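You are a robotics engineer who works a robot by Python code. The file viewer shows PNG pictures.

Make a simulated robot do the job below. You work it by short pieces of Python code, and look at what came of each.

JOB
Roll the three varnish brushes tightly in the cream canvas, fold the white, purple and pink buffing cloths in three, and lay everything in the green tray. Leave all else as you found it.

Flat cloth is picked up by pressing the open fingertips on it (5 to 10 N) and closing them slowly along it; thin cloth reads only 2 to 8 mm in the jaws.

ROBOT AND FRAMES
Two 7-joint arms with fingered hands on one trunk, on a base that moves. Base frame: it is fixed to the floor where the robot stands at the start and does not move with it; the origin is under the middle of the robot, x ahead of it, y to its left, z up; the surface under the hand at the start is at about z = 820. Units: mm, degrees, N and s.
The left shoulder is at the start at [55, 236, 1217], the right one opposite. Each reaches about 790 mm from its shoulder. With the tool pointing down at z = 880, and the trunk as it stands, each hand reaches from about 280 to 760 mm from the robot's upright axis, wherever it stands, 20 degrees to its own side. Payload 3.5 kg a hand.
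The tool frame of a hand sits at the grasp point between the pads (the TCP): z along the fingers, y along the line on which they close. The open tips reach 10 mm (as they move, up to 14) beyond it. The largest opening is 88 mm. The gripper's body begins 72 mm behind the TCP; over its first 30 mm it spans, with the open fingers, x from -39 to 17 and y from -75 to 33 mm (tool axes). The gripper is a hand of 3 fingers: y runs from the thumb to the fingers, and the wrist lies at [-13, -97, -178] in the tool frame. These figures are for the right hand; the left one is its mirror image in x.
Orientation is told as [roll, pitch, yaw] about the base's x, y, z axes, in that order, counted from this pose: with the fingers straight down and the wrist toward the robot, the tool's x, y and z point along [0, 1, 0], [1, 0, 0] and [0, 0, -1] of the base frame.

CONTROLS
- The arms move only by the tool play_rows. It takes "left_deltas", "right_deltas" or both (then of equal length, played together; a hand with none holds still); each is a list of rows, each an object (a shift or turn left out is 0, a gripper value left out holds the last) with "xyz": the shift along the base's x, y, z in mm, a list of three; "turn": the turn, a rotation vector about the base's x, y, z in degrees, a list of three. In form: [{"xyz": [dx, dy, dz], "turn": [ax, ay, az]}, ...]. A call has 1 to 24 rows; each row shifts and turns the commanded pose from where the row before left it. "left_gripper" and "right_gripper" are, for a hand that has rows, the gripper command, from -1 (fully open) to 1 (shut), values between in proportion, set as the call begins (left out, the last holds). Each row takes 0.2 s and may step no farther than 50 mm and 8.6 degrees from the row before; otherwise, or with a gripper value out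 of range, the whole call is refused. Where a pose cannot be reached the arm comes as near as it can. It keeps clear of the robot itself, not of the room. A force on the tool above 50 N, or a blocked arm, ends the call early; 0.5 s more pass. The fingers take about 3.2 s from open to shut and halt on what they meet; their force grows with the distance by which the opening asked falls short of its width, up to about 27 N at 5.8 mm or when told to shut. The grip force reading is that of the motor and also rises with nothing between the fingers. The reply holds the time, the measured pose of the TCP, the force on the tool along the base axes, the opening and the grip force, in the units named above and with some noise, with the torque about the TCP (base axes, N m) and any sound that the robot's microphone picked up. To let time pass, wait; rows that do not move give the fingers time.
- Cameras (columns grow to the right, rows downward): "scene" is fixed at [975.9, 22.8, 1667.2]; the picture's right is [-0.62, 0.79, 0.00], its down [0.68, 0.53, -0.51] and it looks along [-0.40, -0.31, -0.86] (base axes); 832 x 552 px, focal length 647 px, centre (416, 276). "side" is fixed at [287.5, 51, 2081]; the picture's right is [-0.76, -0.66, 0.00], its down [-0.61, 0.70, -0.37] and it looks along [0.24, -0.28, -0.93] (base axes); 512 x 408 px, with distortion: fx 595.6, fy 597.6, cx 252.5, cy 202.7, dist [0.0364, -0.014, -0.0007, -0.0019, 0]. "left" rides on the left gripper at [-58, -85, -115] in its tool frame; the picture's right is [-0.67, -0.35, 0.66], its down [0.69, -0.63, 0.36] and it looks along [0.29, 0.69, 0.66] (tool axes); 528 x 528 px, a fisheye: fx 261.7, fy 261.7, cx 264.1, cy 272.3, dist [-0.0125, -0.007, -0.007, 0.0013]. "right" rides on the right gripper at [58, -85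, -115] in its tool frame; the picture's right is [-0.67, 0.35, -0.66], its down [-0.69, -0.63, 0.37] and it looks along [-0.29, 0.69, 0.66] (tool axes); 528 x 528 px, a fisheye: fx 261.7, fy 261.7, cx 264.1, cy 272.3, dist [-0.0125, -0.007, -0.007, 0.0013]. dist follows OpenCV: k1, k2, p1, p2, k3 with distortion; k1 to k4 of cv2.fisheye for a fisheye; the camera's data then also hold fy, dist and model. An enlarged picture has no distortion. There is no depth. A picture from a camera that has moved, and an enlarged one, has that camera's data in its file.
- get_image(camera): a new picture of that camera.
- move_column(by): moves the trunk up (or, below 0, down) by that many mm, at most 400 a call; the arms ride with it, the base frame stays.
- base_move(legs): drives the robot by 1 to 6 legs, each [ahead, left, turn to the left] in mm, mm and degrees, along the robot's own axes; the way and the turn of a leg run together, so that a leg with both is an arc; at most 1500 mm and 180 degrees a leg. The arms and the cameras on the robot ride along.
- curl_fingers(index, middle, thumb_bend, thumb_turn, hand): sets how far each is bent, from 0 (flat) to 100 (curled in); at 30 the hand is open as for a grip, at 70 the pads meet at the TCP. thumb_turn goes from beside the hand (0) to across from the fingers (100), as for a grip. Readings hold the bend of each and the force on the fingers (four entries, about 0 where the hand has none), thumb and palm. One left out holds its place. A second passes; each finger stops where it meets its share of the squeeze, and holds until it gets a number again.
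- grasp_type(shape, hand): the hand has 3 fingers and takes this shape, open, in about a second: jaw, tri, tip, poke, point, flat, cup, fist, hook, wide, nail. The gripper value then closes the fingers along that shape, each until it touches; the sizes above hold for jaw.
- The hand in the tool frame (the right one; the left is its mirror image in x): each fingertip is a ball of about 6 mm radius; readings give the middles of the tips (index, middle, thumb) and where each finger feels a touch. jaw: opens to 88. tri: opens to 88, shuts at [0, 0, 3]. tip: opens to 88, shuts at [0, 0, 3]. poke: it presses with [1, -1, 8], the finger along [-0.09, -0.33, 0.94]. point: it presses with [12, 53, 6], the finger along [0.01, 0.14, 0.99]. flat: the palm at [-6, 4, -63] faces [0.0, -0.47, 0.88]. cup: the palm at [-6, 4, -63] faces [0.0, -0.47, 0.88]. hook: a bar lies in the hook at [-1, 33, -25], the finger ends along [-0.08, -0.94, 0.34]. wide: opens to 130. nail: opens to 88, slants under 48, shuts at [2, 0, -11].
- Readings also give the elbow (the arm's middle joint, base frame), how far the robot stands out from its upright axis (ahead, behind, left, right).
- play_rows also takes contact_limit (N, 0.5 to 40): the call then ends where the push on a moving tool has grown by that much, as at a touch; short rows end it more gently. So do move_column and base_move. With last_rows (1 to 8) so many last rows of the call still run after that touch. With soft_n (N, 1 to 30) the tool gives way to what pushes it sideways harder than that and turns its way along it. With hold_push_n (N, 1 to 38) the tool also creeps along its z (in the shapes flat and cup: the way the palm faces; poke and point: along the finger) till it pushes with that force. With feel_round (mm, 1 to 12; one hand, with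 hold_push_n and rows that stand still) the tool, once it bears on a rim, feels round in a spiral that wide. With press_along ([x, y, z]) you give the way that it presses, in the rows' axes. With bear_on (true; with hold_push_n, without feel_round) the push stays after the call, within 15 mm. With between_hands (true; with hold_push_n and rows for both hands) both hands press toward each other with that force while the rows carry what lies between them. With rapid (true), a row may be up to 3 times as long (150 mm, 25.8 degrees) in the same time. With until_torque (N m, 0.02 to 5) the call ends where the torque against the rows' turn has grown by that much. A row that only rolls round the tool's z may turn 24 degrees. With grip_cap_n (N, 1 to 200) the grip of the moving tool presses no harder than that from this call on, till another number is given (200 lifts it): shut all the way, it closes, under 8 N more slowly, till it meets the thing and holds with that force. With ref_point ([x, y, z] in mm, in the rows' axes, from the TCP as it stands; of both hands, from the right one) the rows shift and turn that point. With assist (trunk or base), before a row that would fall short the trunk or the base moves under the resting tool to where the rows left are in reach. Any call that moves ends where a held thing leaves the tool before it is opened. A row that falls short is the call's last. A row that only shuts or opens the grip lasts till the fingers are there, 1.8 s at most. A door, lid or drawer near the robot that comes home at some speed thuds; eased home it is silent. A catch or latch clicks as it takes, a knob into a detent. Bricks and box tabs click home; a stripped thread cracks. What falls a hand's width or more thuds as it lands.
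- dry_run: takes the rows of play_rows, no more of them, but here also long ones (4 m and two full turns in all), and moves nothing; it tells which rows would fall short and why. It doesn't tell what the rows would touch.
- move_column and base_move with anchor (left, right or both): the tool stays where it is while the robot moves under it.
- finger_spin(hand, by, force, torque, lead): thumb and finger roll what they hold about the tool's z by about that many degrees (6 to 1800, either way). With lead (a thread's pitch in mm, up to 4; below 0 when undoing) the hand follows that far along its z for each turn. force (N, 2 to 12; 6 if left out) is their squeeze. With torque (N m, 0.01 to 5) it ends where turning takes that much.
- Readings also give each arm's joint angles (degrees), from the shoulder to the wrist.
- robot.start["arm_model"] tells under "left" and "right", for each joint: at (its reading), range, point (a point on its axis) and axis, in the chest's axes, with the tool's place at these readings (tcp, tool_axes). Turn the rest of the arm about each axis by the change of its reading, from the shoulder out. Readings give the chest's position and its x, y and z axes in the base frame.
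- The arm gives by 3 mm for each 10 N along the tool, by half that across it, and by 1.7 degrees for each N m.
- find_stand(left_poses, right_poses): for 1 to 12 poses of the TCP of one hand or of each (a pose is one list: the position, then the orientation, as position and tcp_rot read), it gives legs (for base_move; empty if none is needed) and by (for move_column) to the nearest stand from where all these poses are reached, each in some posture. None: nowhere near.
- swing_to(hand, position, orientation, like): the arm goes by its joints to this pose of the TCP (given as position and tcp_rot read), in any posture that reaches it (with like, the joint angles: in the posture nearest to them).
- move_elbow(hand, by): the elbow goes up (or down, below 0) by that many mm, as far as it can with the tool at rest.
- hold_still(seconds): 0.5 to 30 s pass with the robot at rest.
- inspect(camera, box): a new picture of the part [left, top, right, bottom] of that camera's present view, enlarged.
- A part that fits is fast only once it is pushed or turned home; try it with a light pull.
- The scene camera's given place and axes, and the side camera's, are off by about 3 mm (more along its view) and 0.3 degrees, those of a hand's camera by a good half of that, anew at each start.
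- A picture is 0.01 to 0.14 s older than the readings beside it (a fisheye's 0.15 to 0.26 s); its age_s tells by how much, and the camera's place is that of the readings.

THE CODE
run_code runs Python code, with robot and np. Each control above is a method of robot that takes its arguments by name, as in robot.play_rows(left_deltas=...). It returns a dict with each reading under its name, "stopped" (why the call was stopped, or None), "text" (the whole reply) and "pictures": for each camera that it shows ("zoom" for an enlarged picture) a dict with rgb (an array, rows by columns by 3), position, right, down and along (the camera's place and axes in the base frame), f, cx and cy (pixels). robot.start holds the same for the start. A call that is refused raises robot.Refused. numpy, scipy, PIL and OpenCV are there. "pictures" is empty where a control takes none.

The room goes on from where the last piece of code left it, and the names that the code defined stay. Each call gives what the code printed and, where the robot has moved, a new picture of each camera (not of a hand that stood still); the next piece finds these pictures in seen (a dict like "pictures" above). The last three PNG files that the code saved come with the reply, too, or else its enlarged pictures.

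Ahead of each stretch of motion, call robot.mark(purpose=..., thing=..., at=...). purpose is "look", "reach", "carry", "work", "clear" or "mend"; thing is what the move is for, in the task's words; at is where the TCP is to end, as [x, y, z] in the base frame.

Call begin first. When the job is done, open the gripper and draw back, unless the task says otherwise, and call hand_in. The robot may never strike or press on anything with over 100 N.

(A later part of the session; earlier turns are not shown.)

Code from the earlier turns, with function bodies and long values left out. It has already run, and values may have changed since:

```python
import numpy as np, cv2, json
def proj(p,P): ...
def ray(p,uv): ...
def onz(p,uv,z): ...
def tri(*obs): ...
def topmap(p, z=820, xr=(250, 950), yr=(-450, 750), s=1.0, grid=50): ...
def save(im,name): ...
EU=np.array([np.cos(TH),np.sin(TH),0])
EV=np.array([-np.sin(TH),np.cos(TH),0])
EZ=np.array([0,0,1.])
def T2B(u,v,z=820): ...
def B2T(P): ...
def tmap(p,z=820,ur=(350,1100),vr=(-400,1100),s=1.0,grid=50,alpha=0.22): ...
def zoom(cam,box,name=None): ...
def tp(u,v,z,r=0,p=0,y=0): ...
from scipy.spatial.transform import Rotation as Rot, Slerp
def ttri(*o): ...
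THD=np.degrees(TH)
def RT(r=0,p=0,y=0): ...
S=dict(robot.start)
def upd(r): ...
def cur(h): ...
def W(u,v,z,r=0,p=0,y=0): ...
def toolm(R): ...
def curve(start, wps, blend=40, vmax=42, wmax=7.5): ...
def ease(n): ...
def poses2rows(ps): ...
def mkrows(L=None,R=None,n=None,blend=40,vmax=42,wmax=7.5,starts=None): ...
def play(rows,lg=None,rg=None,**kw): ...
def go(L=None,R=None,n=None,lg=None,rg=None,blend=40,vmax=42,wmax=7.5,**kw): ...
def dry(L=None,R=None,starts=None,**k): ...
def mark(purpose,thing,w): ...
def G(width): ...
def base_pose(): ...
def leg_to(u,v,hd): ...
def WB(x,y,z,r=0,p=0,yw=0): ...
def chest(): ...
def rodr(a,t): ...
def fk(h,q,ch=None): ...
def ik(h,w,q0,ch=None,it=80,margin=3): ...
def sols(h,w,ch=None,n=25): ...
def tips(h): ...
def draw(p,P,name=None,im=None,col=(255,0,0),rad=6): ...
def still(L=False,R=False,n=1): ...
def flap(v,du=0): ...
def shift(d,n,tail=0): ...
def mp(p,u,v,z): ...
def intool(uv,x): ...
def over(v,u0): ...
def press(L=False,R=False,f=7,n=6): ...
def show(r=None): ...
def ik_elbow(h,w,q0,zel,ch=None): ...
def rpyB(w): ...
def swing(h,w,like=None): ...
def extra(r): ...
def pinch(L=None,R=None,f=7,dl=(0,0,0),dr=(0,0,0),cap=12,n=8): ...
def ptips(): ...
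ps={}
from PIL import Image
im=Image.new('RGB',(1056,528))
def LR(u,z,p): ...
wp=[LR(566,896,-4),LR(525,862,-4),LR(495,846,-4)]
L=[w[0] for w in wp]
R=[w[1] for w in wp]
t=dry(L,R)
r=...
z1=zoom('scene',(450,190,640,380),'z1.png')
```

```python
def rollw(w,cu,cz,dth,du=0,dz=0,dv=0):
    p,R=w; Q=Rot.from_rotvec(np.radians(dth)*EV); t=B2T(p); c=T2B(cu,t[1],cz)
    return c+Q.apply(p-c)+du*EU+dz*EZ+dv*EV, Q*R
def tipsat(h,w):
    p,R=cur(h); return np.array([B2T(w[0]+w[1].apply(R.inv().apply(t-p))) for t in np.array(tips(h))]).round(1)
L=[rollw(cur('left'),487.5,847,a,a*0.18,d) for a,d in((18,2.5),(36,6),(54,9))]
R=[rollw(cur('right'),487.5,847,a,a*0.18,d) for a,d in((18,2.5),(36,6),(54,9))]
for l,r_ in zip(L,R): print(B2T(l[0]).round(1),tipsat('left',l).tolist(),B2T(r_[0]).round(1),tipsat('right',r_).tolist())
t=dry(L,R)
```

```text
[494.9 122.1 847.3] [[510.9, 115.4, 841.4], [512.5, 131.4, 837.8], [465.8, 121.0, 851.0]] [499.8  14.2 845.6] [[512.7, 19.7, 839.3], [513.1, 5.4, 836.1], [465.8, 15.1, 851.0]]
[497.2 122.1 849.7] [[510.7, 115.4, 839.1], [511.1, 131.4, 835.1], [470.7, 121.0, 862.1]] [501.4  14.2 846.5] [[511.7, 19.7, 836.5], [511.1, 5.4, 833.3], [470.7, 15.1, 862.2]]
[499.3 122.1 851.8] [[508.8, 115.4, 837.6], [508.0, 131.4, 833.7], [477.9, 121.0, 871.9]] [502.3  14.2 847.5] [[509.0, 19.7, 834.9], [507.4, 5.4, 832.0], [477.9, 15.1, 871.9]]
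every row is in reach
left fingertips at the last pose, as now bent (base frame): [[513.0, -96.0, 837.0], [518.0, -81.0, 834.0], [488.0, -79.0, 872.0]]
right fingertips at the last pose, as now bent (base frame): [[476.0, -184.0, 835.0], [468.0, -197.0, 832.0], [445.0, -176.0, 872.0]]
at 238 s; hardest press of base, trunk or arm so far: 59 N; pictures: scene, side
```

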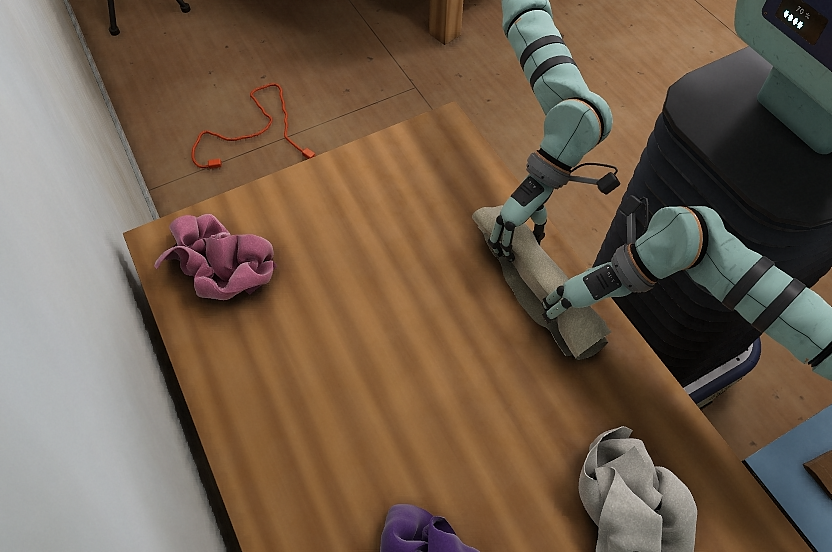

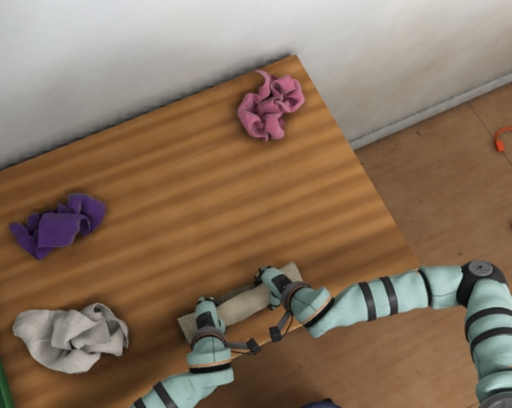

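```python
L=[rollw(cur('left'),487.5,847,a,a*0.2,d) for a,d in((18,2.5),(36,6.5),(54,10))]
R=[rollw(cur('right'),487.5,847,a,a*0.2,d) for a,d in((18,2.5),(36,6.5),(54,10))]
mark('work','cream canvas',L[-1])
r=go(L=L,R=R,n=11); show(r); ptips()
z1=zoom('scene',(450,190,640,380),'z1.png')
z2=zoom('side',(160,240,320,360),'z2.png')
save(tmap(z1,z=824,ur=(420,600),vr=(-110,240),s=3,grid=20),'m.png')
```

```text
left T [500.8 121.3 853.7] rpy [-13.8  50.1   0.5] F [ 1.1 -1.5  1. ] w 29.4 gf 6.8 elb [ 361.  374. 1089.]
right T [503.7  14.3 848.1] rpy [14.2 49.9  0.1] F [2.  2.2 2. ] w 30.0 gf 7.0 elb [ 361. -233. 1094.]
left [[510.4, 114.6, 839.5], [507.1, 129.0, 836.4], [479.5, 120.1, 873.8]]
right [[511.2, 21.3, 835.3], [508.2, 5.3, 834.5], [480.3, 15.0, 873.1]]
at 240 s; hardest press of base, trunk or arm so far: 59 N; pictures: scene, right, left, side, z1.png, z2.png, m.png
```

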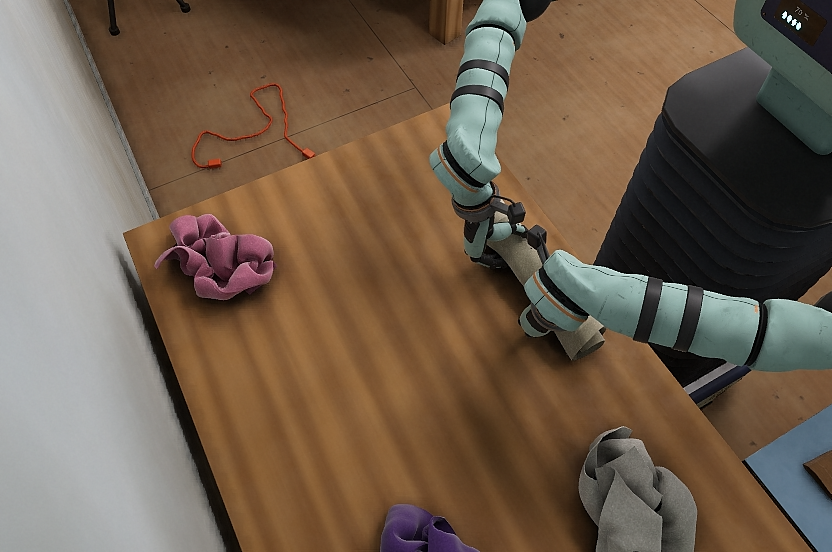

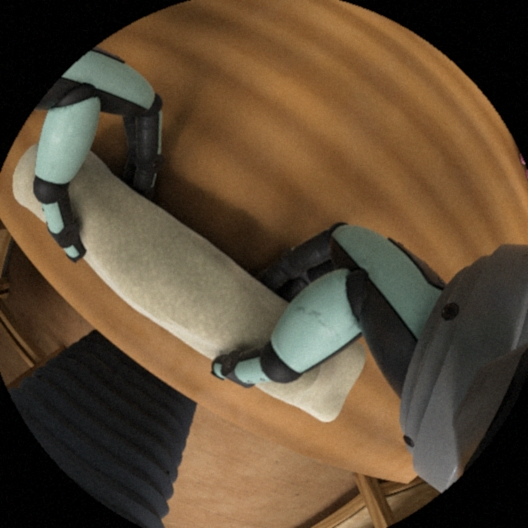

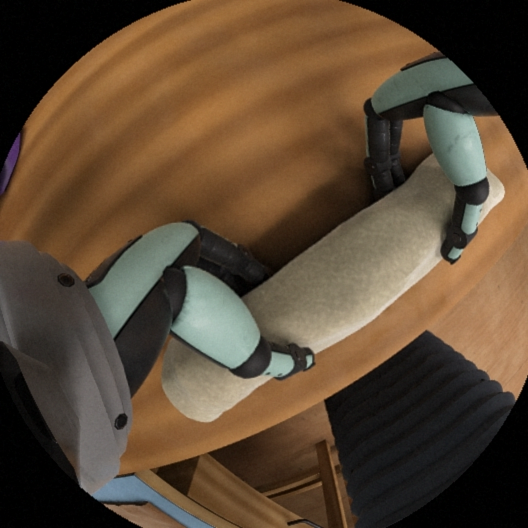

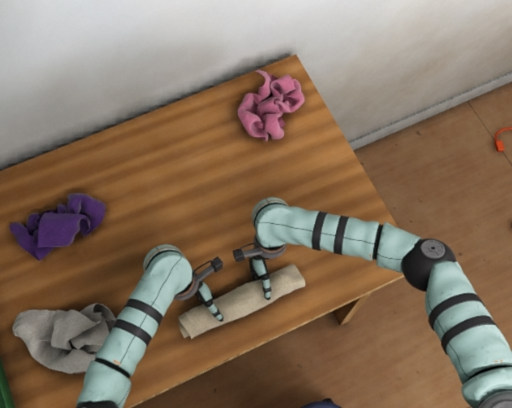

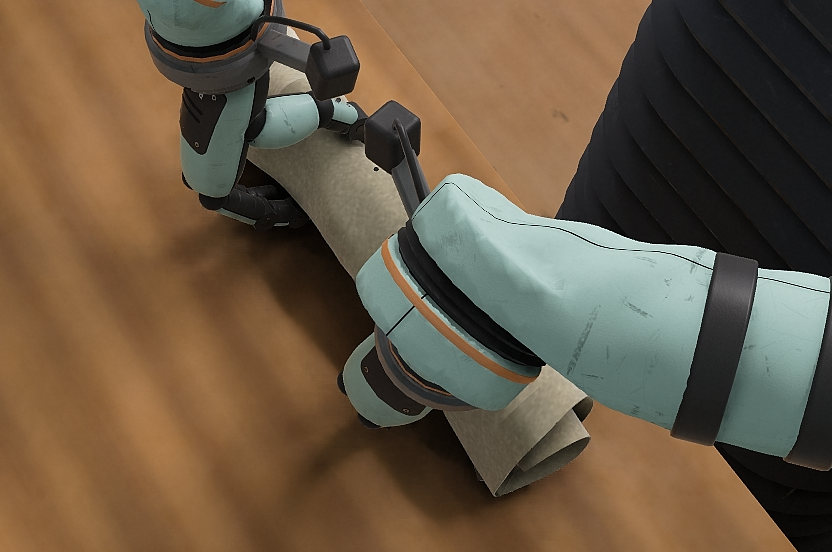

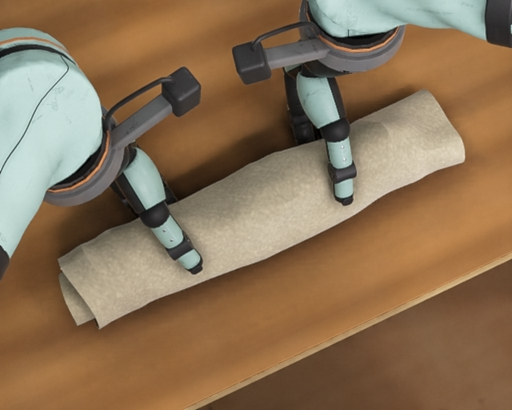

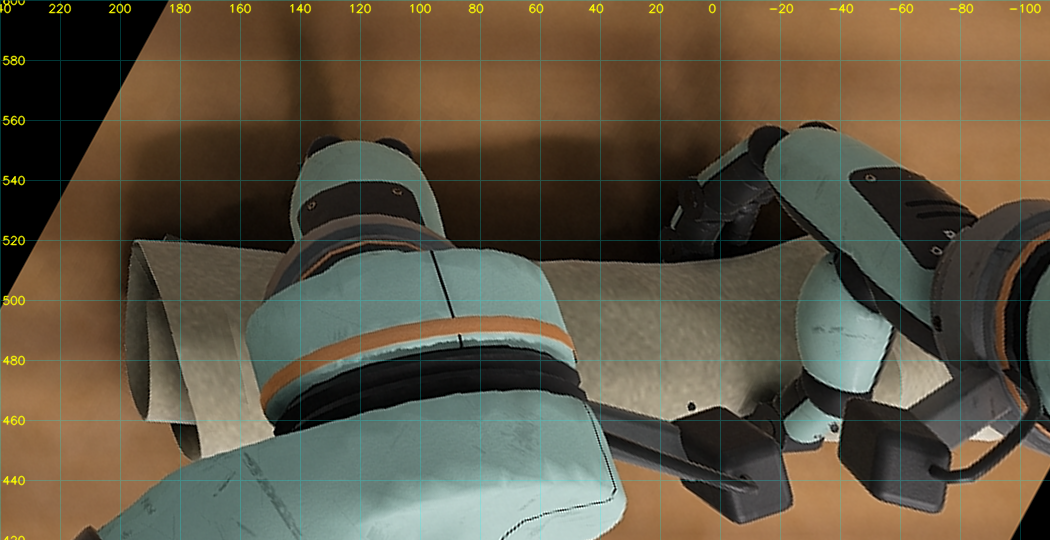

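```python
save(tmap(z2,z=855,ur=(420,600),vr=(-110,240),s=3,grid=20),'m2.png')
def handpts(h,w,width=60):
    sx=1 if h=='right' else -1; k=width/2+6
    segs=[((0,k,2),(0,k+12,-40),10),((0,k+12,-40),(0,20,-80),16),((-6,10,-80),(-10,-20,-100),26),((-10,-20,-100),(-13,-45,-125),38),((-13,-45,-125),(-13,-97,-178),42),
          ((0,-k,1),(0,-k-10,-38),9),((0,-k-10,-38),(0,-28,-80),15),((58,-85,-115),(58,-85,-115),22),((58,-85,-120),(10,-60,-130),10)]
    p,R=w; M=toolm(R); P=[];Rr=[]
    for a,b,r_ in segs:
        for t in np.linspace(0,1,5):
            q=np.array(a)*(1-t)+np.array(b)*t; q=q*np.array([sx,1,1]); P.append(p+M@q); Rr.append(r_)
    return np.array(P),np.array(Rr)
def clear(wl,wr,a=60,b=30):
    P,r1=handpts('left',wl,a); Q,r2=handpts('right',wr,b)
    D=np.linalg.norm(P[:,None]-Q[None],axis=2)-r1[:,None]-r2[None]; i,j=np.unravel_index(D.argmin(),D.shape)
    return round(float(D.min()),1),int(i//5),int(j//5)
print('now',clear(cur('left'),cur('right'),30))
for w in [W(500,121,861,-14,30),W(497,110,858,-14,10),W(496,90,855,-14,-10),W(495,70,852,-14,-28),W(495,70,852,-7,-28),W(495,70,852,0,-28)]:
    print(clear(w,cur('right'),70))
L=[W(501,121.3,858,-14,46),W(500,121,862,-14,30),W(497,110,859,-14,10),W(496,88,856,-13,-12),W(495,70,852.5,-10,-27)]
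t=dry(L)
print(S['left_joint angles'])
```

```text
now (6.7, 7, 7)
(33.3, 7, 7)
(60.4, 3, 7)
(60.9, 1, 7)
(46.1, 0, 1)
(41.6, 1, 6)
(37.0, 1, 6)
every row is in reach
left fingertips at the last pose, as now bent (base frame): [[495.0, -144.0, 857.0], [503.0, -132.0, 855.0], [460.0, -122.0, 836.0]]
[65.1, 28.3, -63.9, 67.7, 113.4, -98.3, 87.3]
at 240 s; hardest press of base, trunk or arm so far: 59 N; pictures: scene, side, m2.png
```

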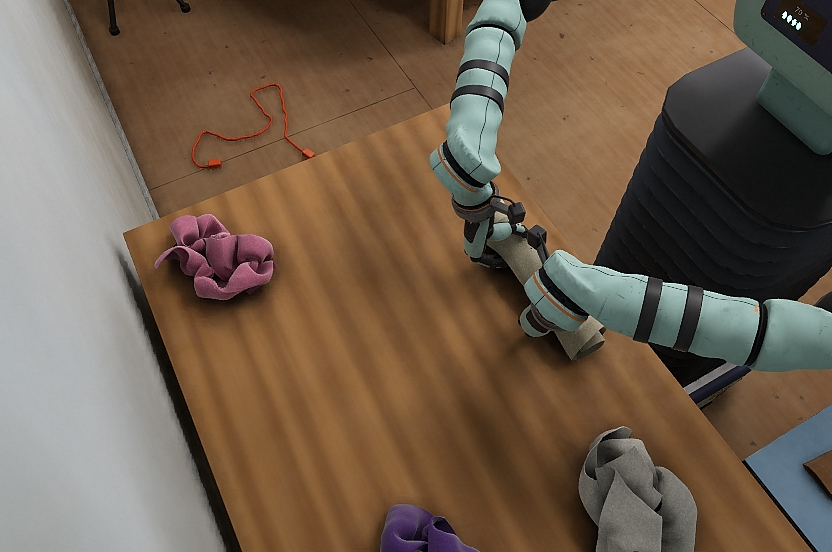

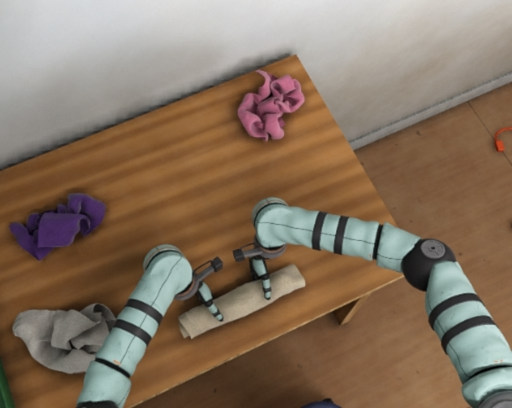

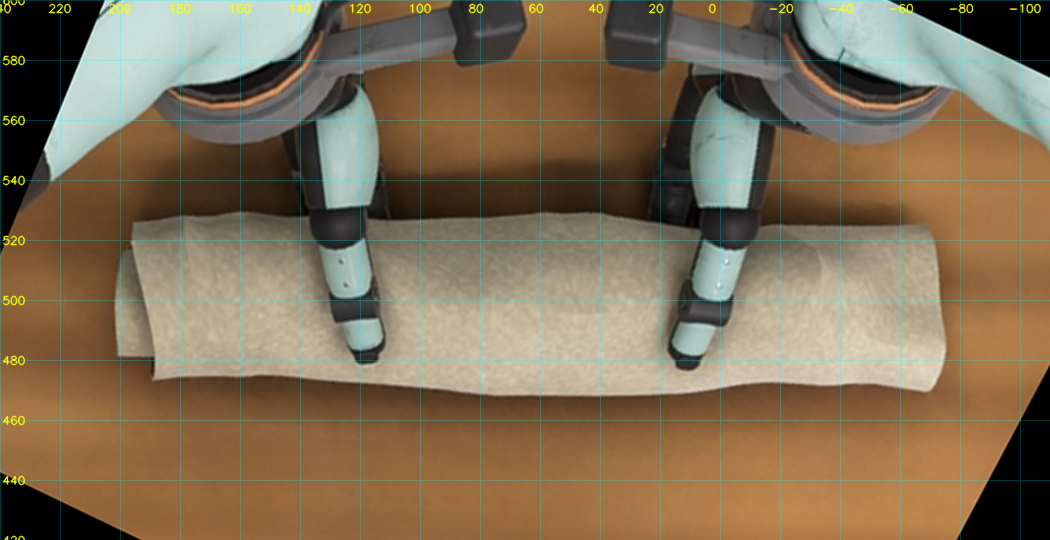

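```python
ps_=[cur('left'),W(501,121.3,856.5,-14,48.5),W(501,121.3,859.5,-14,45.5),W(500.5,121.3,862,-14,41),W(500,121,863.5,-14,35),W(499,120,864,-14,28),W(498,117,863,-14,21),W(497,112,862,-14,14),W(496,105,860.5,-14,7),
     W(495,97,859,-13,0),W(494,89,857.5,-12,-7),W(493.5,81,856,-11,-14),W(493,75,854.5,-10,-20),W(493,71,853.5,-10,-24.5),W(493,69.5,853,-10,-27)]
mark('reach','cream canvas',ps_[-1])
r=play({'left_deltas':poses2rows(ps_)},lg=G(78)); show(r); ptips()
z1=zoom('scene',(450,190,640,380),'z1.png')
z2=zoom('side',(160,240,320,360),'z2.png')
```

```text
left T [493.   70.4 852.4] rpy [ -9.9 -26.8  -0.3] F [-0.9  1.5  3.1] w 79.6 gf 0.1 elb [ 297.  397. 1007.]
right T [503.5  13.9 848.2] rpy [14.1 49.8  0.1] F [3.4 2.4 0.6] w 29.8 gf 7.0 elb [ 361. -233. 1094.]
left [[534.5, 64.1, 869.9], [534.2, 78.7, 869.6], [453.2, 70.5, 828.8]]
right [[510.9, 20.9, 835.4], [508.0, 4.8, 834.6], [480.0, 14.5, 873.2]]
at 245 s; hardest press of base, trunk or arm so far: 59 N; pictures: scene, left, side, z1.png, z2.png
```

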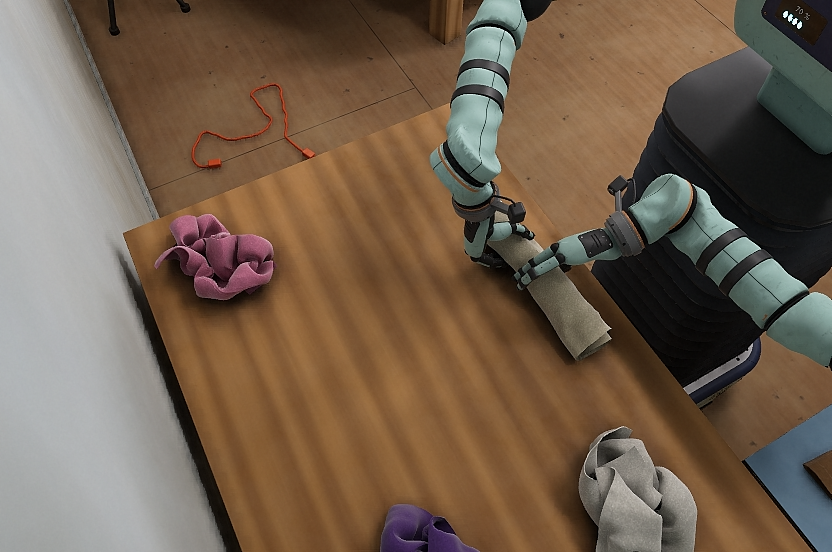

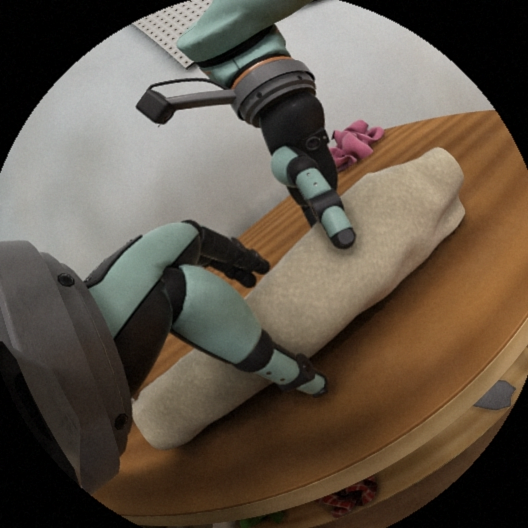

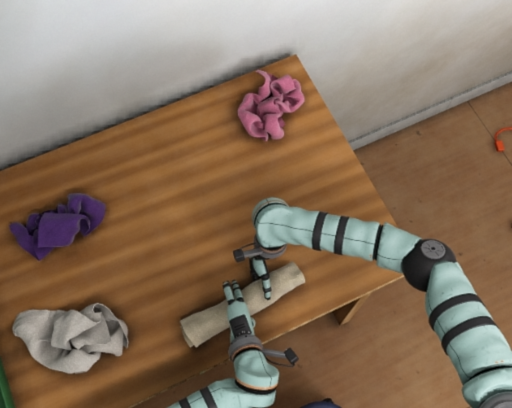

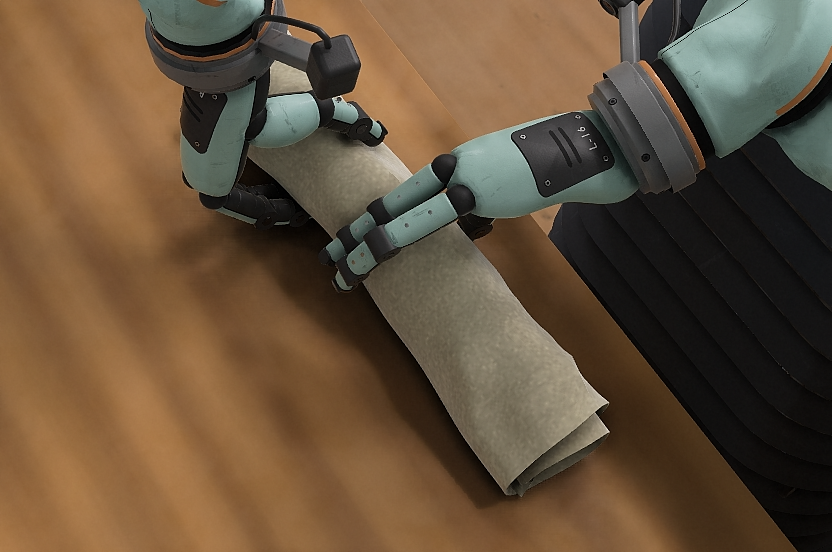

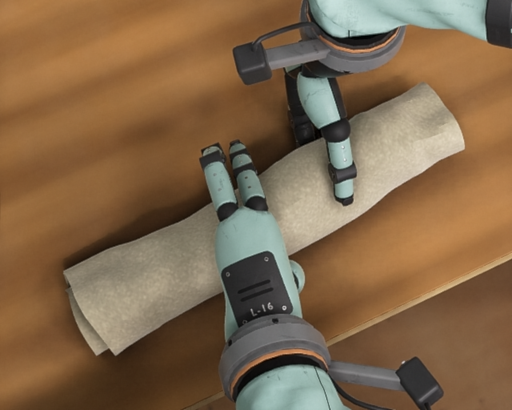

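```python
a=tmap(z2,z=848,ur=(420,600),vr=(-110,240),s=3,grid=20); b=tmap(z1,z=848,ur=(420,600),vr=(-110,240),s=3,grid=20)
save(np.vstack([a,b]),'m2.png')
z3=zoom('left',(120,130,480,470),'z3.png')
print(ttri((z1,(608,403)),(z2,(116,355))), ttri((z1,(505,490)),(z2,(64,271))))
```

```text
(array([454.5, 187.1, 848.9]), [1.1, 1.1]) (array([520.1, 196.8, 837.3]), [1.7, 1.7])
at 248 s; hardest press of base, trunk or arm so far: 59 N; pictures: m2.png, z3.png
```

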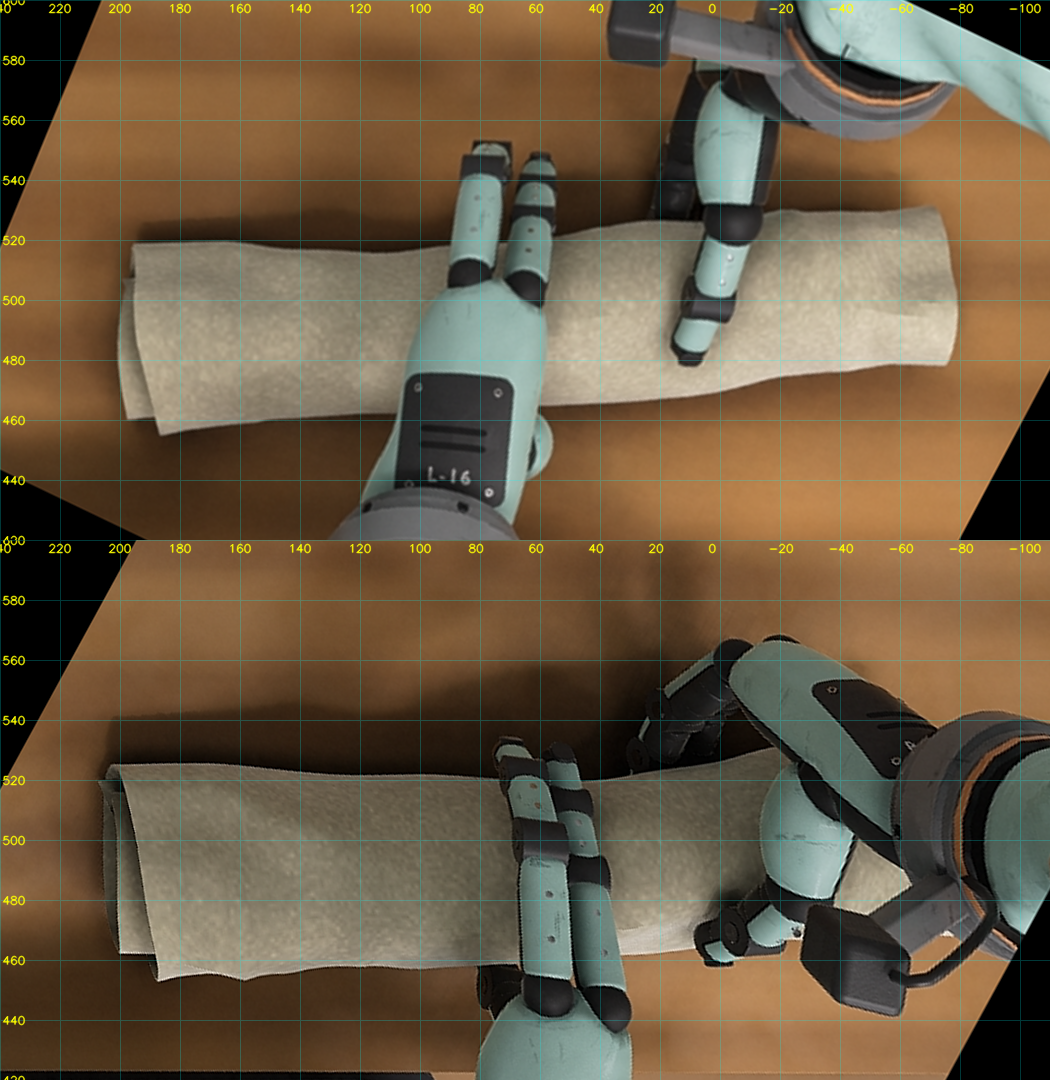

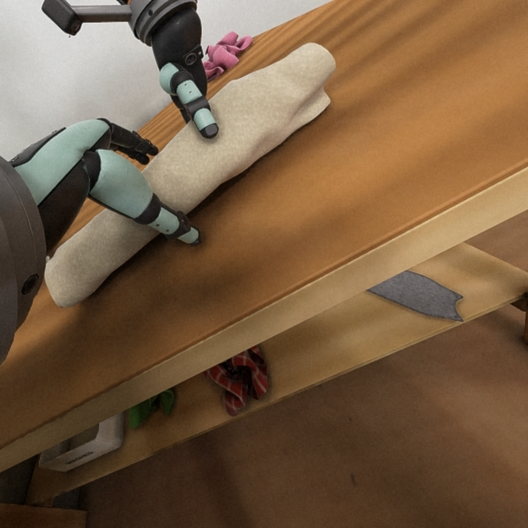

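```python
w=W(490,69.5,846,-10,-26)
mark('reach','cream canvas',w)
r=go(L=[w],n=9,lg=1,grip_cap_n=7); show(r)
if S['left_finger_force']<5:
    r=play(still(L=True,n=4)); show(r)
ptips(); print(S['left_finger forces'],S.get('left_touch'))
z1=zoom('scene',(450,190,640,380),'z1.png')
z2=zoom('side',(160,240,320,360),'z2.png')
```

```text
left T [491.   69.4 846.6] rpy [ -9.6 -26.4   0.1] F [1.1 2.  3.4] w 34.2 gf 0.1 elb [ 295.  394. 1003.]
right T [502.9  13.9 847.8] rpy [14.1 49.9  0.1] F [ 2.4  2.3 -0.7] w 29.6 gf 7.0 elb [ 361. -233. 1094.]
left T [490.5  69.4 846.3] rpy [ -9.6 -26.4   0.1] F [-0.2  2.4  3. ] w 22.7 gf 6.5 elb [ 295.  394. 1003.]
right T [503.1  14.  848.1] rpy [14.2 49.9  0.2] F [ 3.1  1.8 -0.3] w 29.8 gf 7.0 elb [ 361. -233. 1094.]
left [[509.2, 64.2, 851.8], [509.1, 77.9, 850.6], [474.3, 68.8, 835.1]]
right [[510.5, 20.9, 835.3], [507.6, 4.9, 834.5], [479.1, 15.1, 872.0]]
[0.0, 0.0, 0.0, 0.0, 0.0, 0.0] [[-5.1, 12.9, 5.2], None, None]
at 252 s; hardest press of base, trunk or arm so far: 59 N; pictures: scene, left, side, z1.png, z2.png
```

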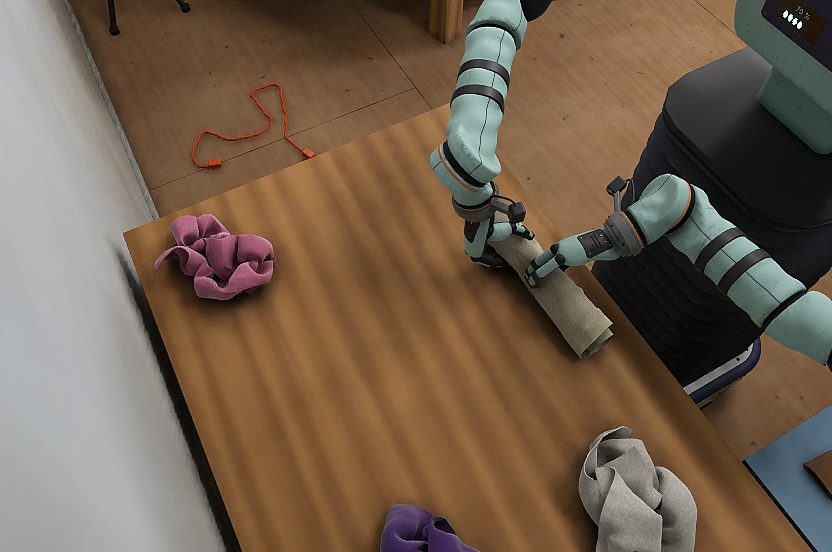

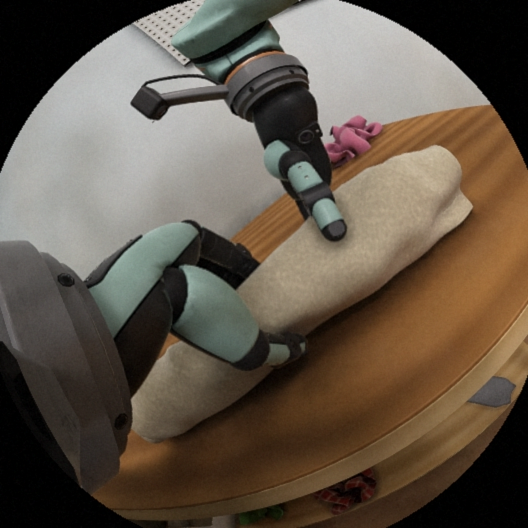

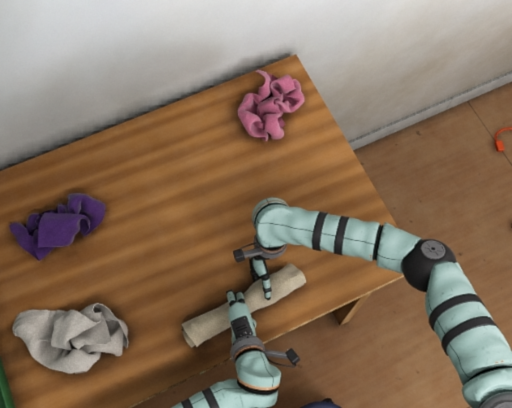

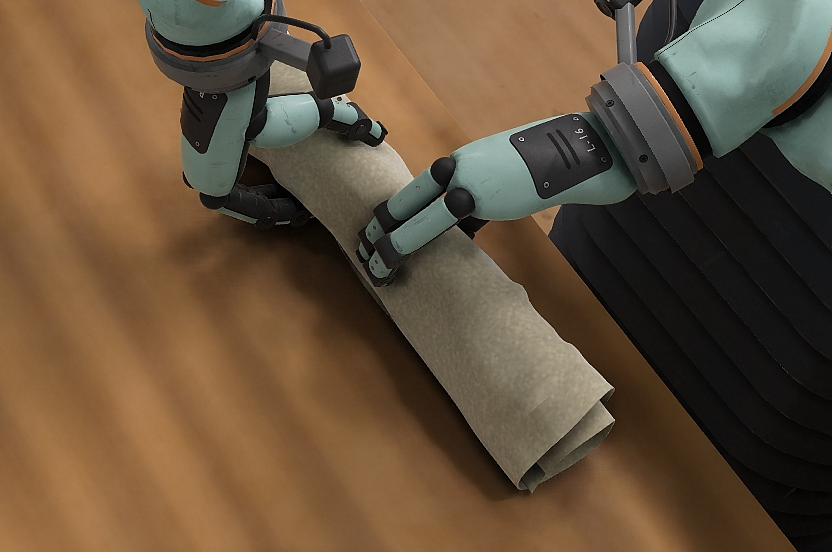

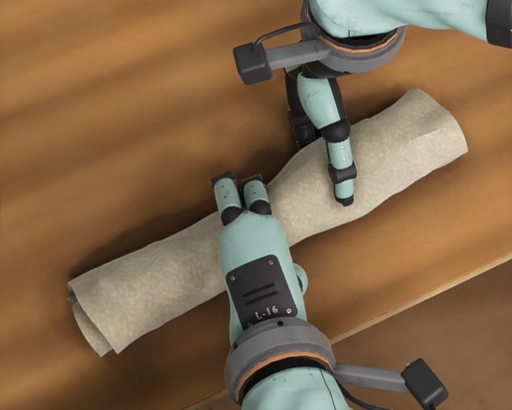

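```python
print(S['stands out'],S['chest position'],S['chest axes'],base_pose())
print(robot.start['arm_model']['left'])
ws=[W(850,725,900,-10,-5),W(818,725,843,-10,0)]
r=robot.find_stand(left_poses=[[float(x) for x in w[0]]+rpyB(w) for w in ws]); print(r['text'])
```

```text
[590.0, 260.0, 380.0, 370.0] [62.0, 51.8, 1205.1] [[0.9138, -0.3973, -0.0843], [0.3988, 0.9171, 0.0001], [0.0772, -0.0337, 0.9964]] (np.float64(37.41480858816538), np.float64(73.1777431895173), np.float64(-0.3000000000000007))
{'at': [78.35, 10.85, -26.2, 82.79, 78.62, -141.89, 102.06], 'range': [[-66.0, 170.0], [-23.0, 147.0], [-147.0, 147.0], [2.0, 144.0], [-164.0, 164.0], [-164.0, 164.0], [-172.0, 172.0]], 'point': [[37.5, 175.0, 0.8], [56.9, 237.7, 15.9], [144.9, 233.5, -4.2], [354.0, 204.0, -30.3], [404.6, 142.8, 23.6], [453.8, 10.4, 157.2], [490.4, 10.1, 116.1]], 'axis': [[0.0005, -0.9558, -0.294], [0.2001, -0.2879, 0.9365], [-0.9739, 0.0466, 0.2224], [-0.1849, -0.7311, -0.6567], [-0.2531, 0.6811, -0.687], [-0.9643, 0.1825, -0.1919], [-0.6659, 0.0061, 0.746]], 'slides': [False, False, False, False, False, False, False], 'tcp': [565.1, -3.5, -12.0], 'tool_axes': [[0.0027, 1.0, -0.0057], [0.9966, -0.0023, 0.0829], [0.0829, -0.0059, -0.9965]]}
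legs: [[225.0, 150.0, 0.0]]
by: -200.0
at 254 s; hardest press of base, trunk or arm so far: 59 N; pictures: scene, side
```

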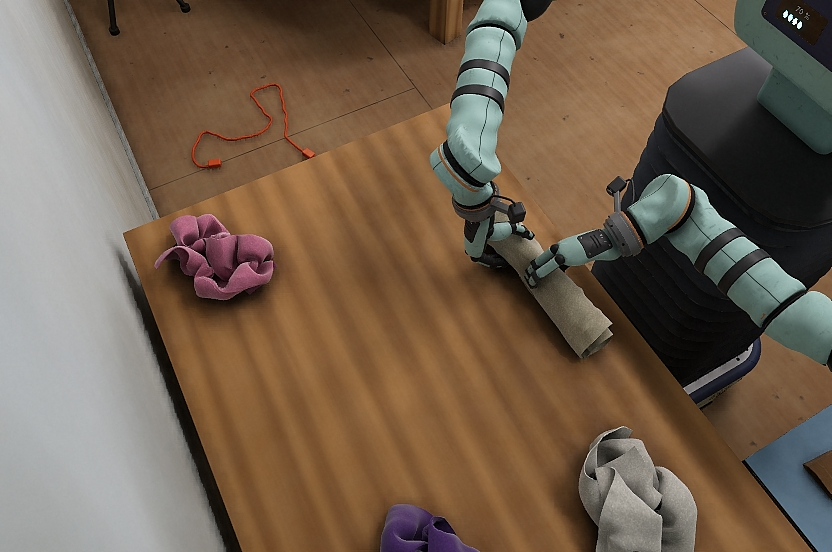

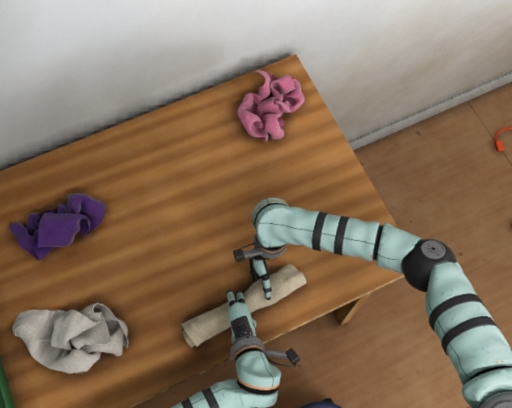

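```python
def chest_at(u,v,hd,tr):
    f=-tr/150; x=-2+59*f; z=1205-160*f; tilt=4.8+11.2*f
    Rz=Rot.from_euler('z',THD+hd,degrees=True)
    c=T2B(u,v,0)+Rz.apply([x,0,z]); C=(Rz*Rot.from_euler('y',tilt,degrees=True)).as_matrix()
    return c,C
c,C=chest_at(37.4,73.2,-0.3,0); print(c,chest()[0]); print(C.round(3),chest()[1].round(3))
def reach(h,w,ch):
    sx=1 if h=='right' else -1
    wr=w[0]+toolm(w[1])@np.array([-13*sx,-97,-178]); sh=ch[0]+ch[1]@np.array([56.9,-237.7*sx,15.9])
    return np.linalg.norm(wr-sh)
for st in [(175,200,0,0),(175,220,0,0),(175,220,0,-75),(175,200,0,-100),(175,220,0,-100),(175,220,0,-150),(175,200,0,-150),(175,200,-10,-150)]:
    ch=chest_at(*st); out=[]
    for w in (W(850,725,900,-10,-8),W(818,725,843,-10,0),W(818,725,843,-10,-8)):
        q,e,pts=ik('left',w,S['left_joint angles'],ch); out.append((round(reach('left',w,ch)),round(e,1),B2T(pts[3]).round().tolist()))
    print(st,out)
pz=robot.get_image(camera='scene')['pictures']['scene']; pd=robot.get_image(camera='side')['pictures']['side']
save(tmap(pz,z=820,ur=(-200,600),vr=(-300,700),s=1.0),'m.png')
```

```text
[  61.56392341   53.13020304 1205.        ] [  62.    51.8 1205.1]
[[ 0.912  0.402  0.077]
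 [-0.401  0.916 -0.034]
 [-0.084  0.     0.996]] [[ 0.914  0.399  0.077]
 [-0.397  0.917 -0.034]
 [-0.084  0.     0.996]]
(175, 200, 0, 0) [(619, 29.0, [479.0, 601.0, 1157.0]), (624, 32.4, [474.0, 601.0, 1136.0]), (611, 18.4, [464.0, 592.0, 1097.0])]
(175, 220, 0, 0) [(609, 19.1, [482.0, 616.0, 1157.0]), (614, 22.8, [477.0, 615.0, 1136.0]), (601, 8.9, [466.0, 605.0, 1093.0])]
(175, 220, 0, -75) [(567, 0.5, [493.0, 649.0, 1170.0]), (567, 0.4, [495.0, 649.0, 1149.0]), (551, 0.2, [483.0, 662.0, 1160.0])]
(175, 200, 0, -100) [(567, 0.3, [463.0, 672.0, 1104.0]), (565, 0.2, [459.0, 674.0, 1090.0]), (549, 0.1, [479.0, 653.0, 1148.0])]
(175, 220, 0, -100) [(556, 0.4, [456.0, 697.0, 1111.0]), (553, 0.2, [454.0, 699.0, 1097.0]), (537, 0.2, [477.0, 673.0, 1159.0])]
(175, 220, 0, -150) [(538, 0.3, [448.0, 715.0, 1076.0]), (531, 0.2, [442.0, 719.0, 1067.0]), (514, 0.1, [424.0, 728.0, 1077.0])]
(175, 200, 0, -150) [(550, 0.2, [453.0, 692.0, 1073.0]), (543, 0.1, [447.0, 696.0, 1063.0]), (526, 0.1, [427.0, 707.0, 1073.0])]
(175, 200, -10, -150) [(534, 0.3, [453.0, 690.0, 1067.0]), (528, 0.1, [453.0, 688.0, 1081.0]), (513, 0.1, [430.0, 698.0, 1077.0])]
at 254 s; hardest press of base, trunk or arm so far: 59 N; pictures: m.png
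```

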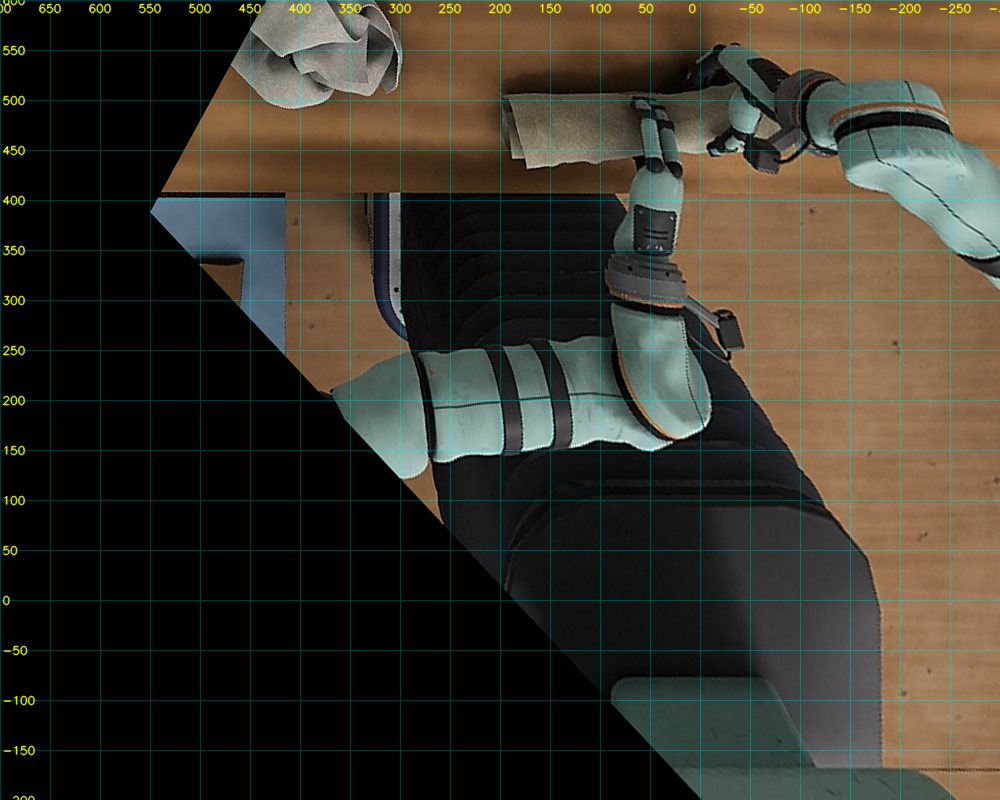

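```python
ps_=[cur('right')]+[W(*a) for a in [(503.5,14,851.5,14,48.5),(504,14,856,14,45.5),(504,13,860,14,41),(503,11,863,14,35),(502,6,865,14,28),(500,-4,868,14,21),(498,-20,874,14,14),(497,-42,886,13,8),(497,-68,905,12,3),(497,-96,930,10,0),(497,-124,955,8,0),(497,-146,975,6,0),(497,-160,986,5,0),(497,-165,990,5,0)]]
print([clear(cur('left'),w,23,70)[0] for w in ps_])
t=dry(R=ps_[1:])
if 'every row' in t:
    mark('clear','cream canvas',ps_[-1])
    r=play({'right_deltas':poses2rows(ps_)},rg=G(70)); show(r); ptips()
    z1=zoom('scene',(450,190,640,380),'z1.png')
    z2=zoom('side',(160,240,320,360),'z2.png')
```

```text
[42.2, 42.0, 42.2, 43.9, 45.7, 49.0, 57.6, 68.1, 83.5, 101.3, 126.2, 154.9, 178.0, 193.0, 198.5]
every row is in reach
right fingertips at the last pose, as now bent (base frame): [[407.0, -349.0, 987.0], [400.0, -362.0, 985.0], [360.0, -335.0, 988.0]]
left T [490.7  68.7 845.5] rpy [ -9.6 -26.3   0. ] F [-0.5  1.5  0.8] w 22.1 gf 7.1 elb [ 295.  394. 1002.]
right T [ 497.5 -165.4  990.4] rpy [5.  0.  0.2] F [1.9 0.5 0.6] w 71.2 gf 0.0 elb [ 238. -429. 1203.]
left [[508.1, 62.0, 850.3], [508.8, 76.6, 848.9], [474.3, 68.4, 834.2]]
right [[538.0, -159.9, 987.4], [538.4, -173.4, 986.9], [455.5, -165.4, 987.1]]
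at 257 s; hardest press of base, trunk or arm so far: 59 N; pictures: scene, right, side, z1.png, z2.png
```

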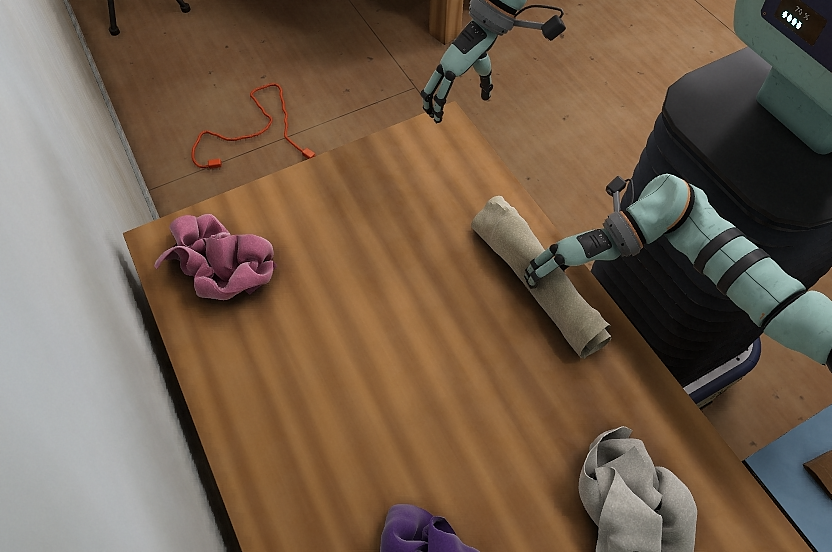

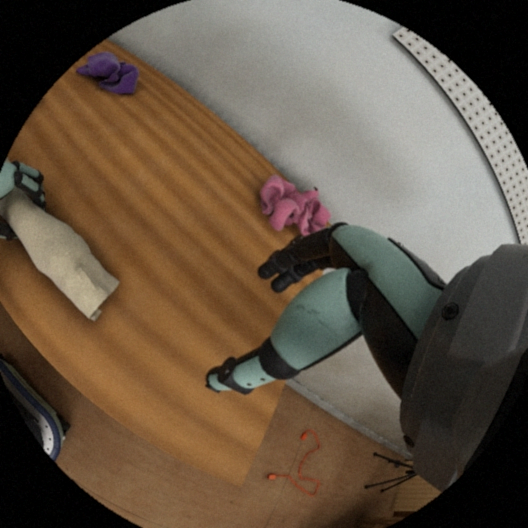

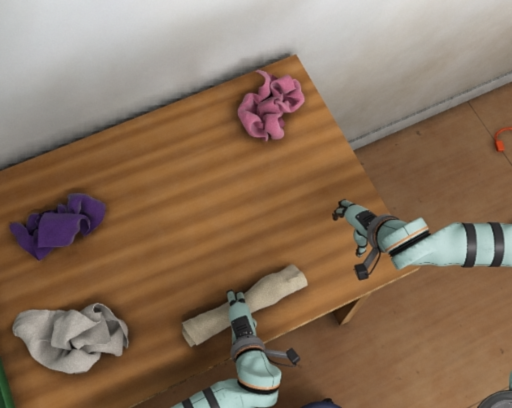

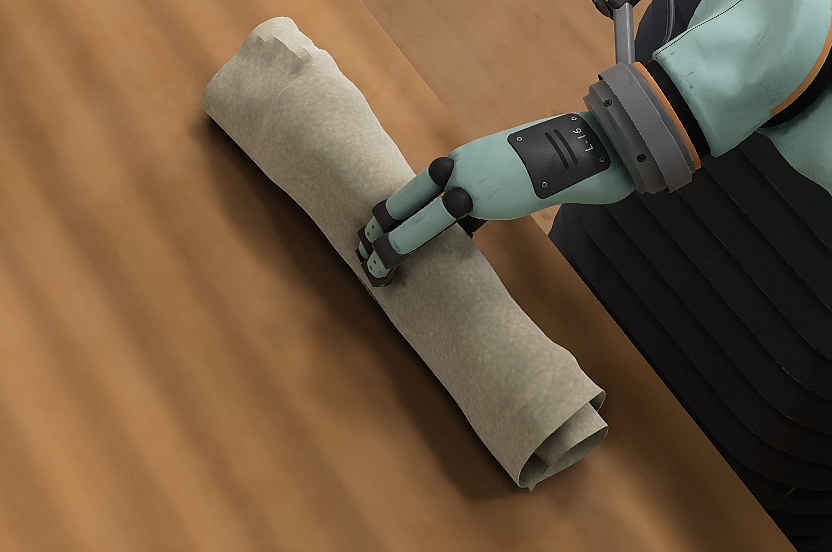

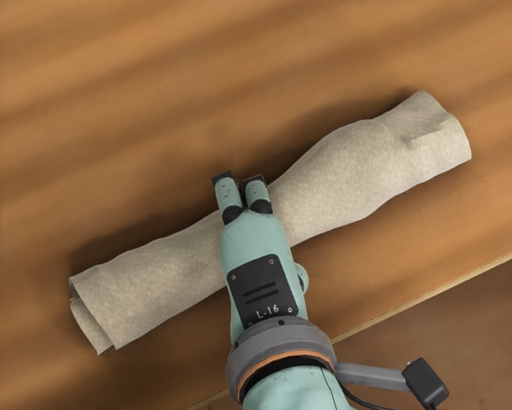

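```python
L=[W(491,70,885,-10,-24),W(515,130,960,-10,-14)]
mark('carry','canvas roll with the brushes',W(818,725,845))
r=go(L=L,n=10); show(r)
z1=zoom('scene',(430,220,660,450),'z1.png')
z2=zoom('side',(110,240,290,380),'z2.png')
```

```text
left T [514.9 129.9 960.3] rpy [-10.4 -13.9  -0.1] F [ 0.6  0.6 -0.6] w 21.8 gf 7.1 elb [ 319.  455. 1077.]
right T [ 497.6 -165.5  989.8] rpy [5.  0.1 0.2] F [1.4 0.2 1.5] w 71.2 gf 0.1 elb [ 238. -429. 1203.]
at 260 s; hardest press of base, trunk or arm so far: 59 N; pictures: scene, left, side, z1.png, z2.png
```

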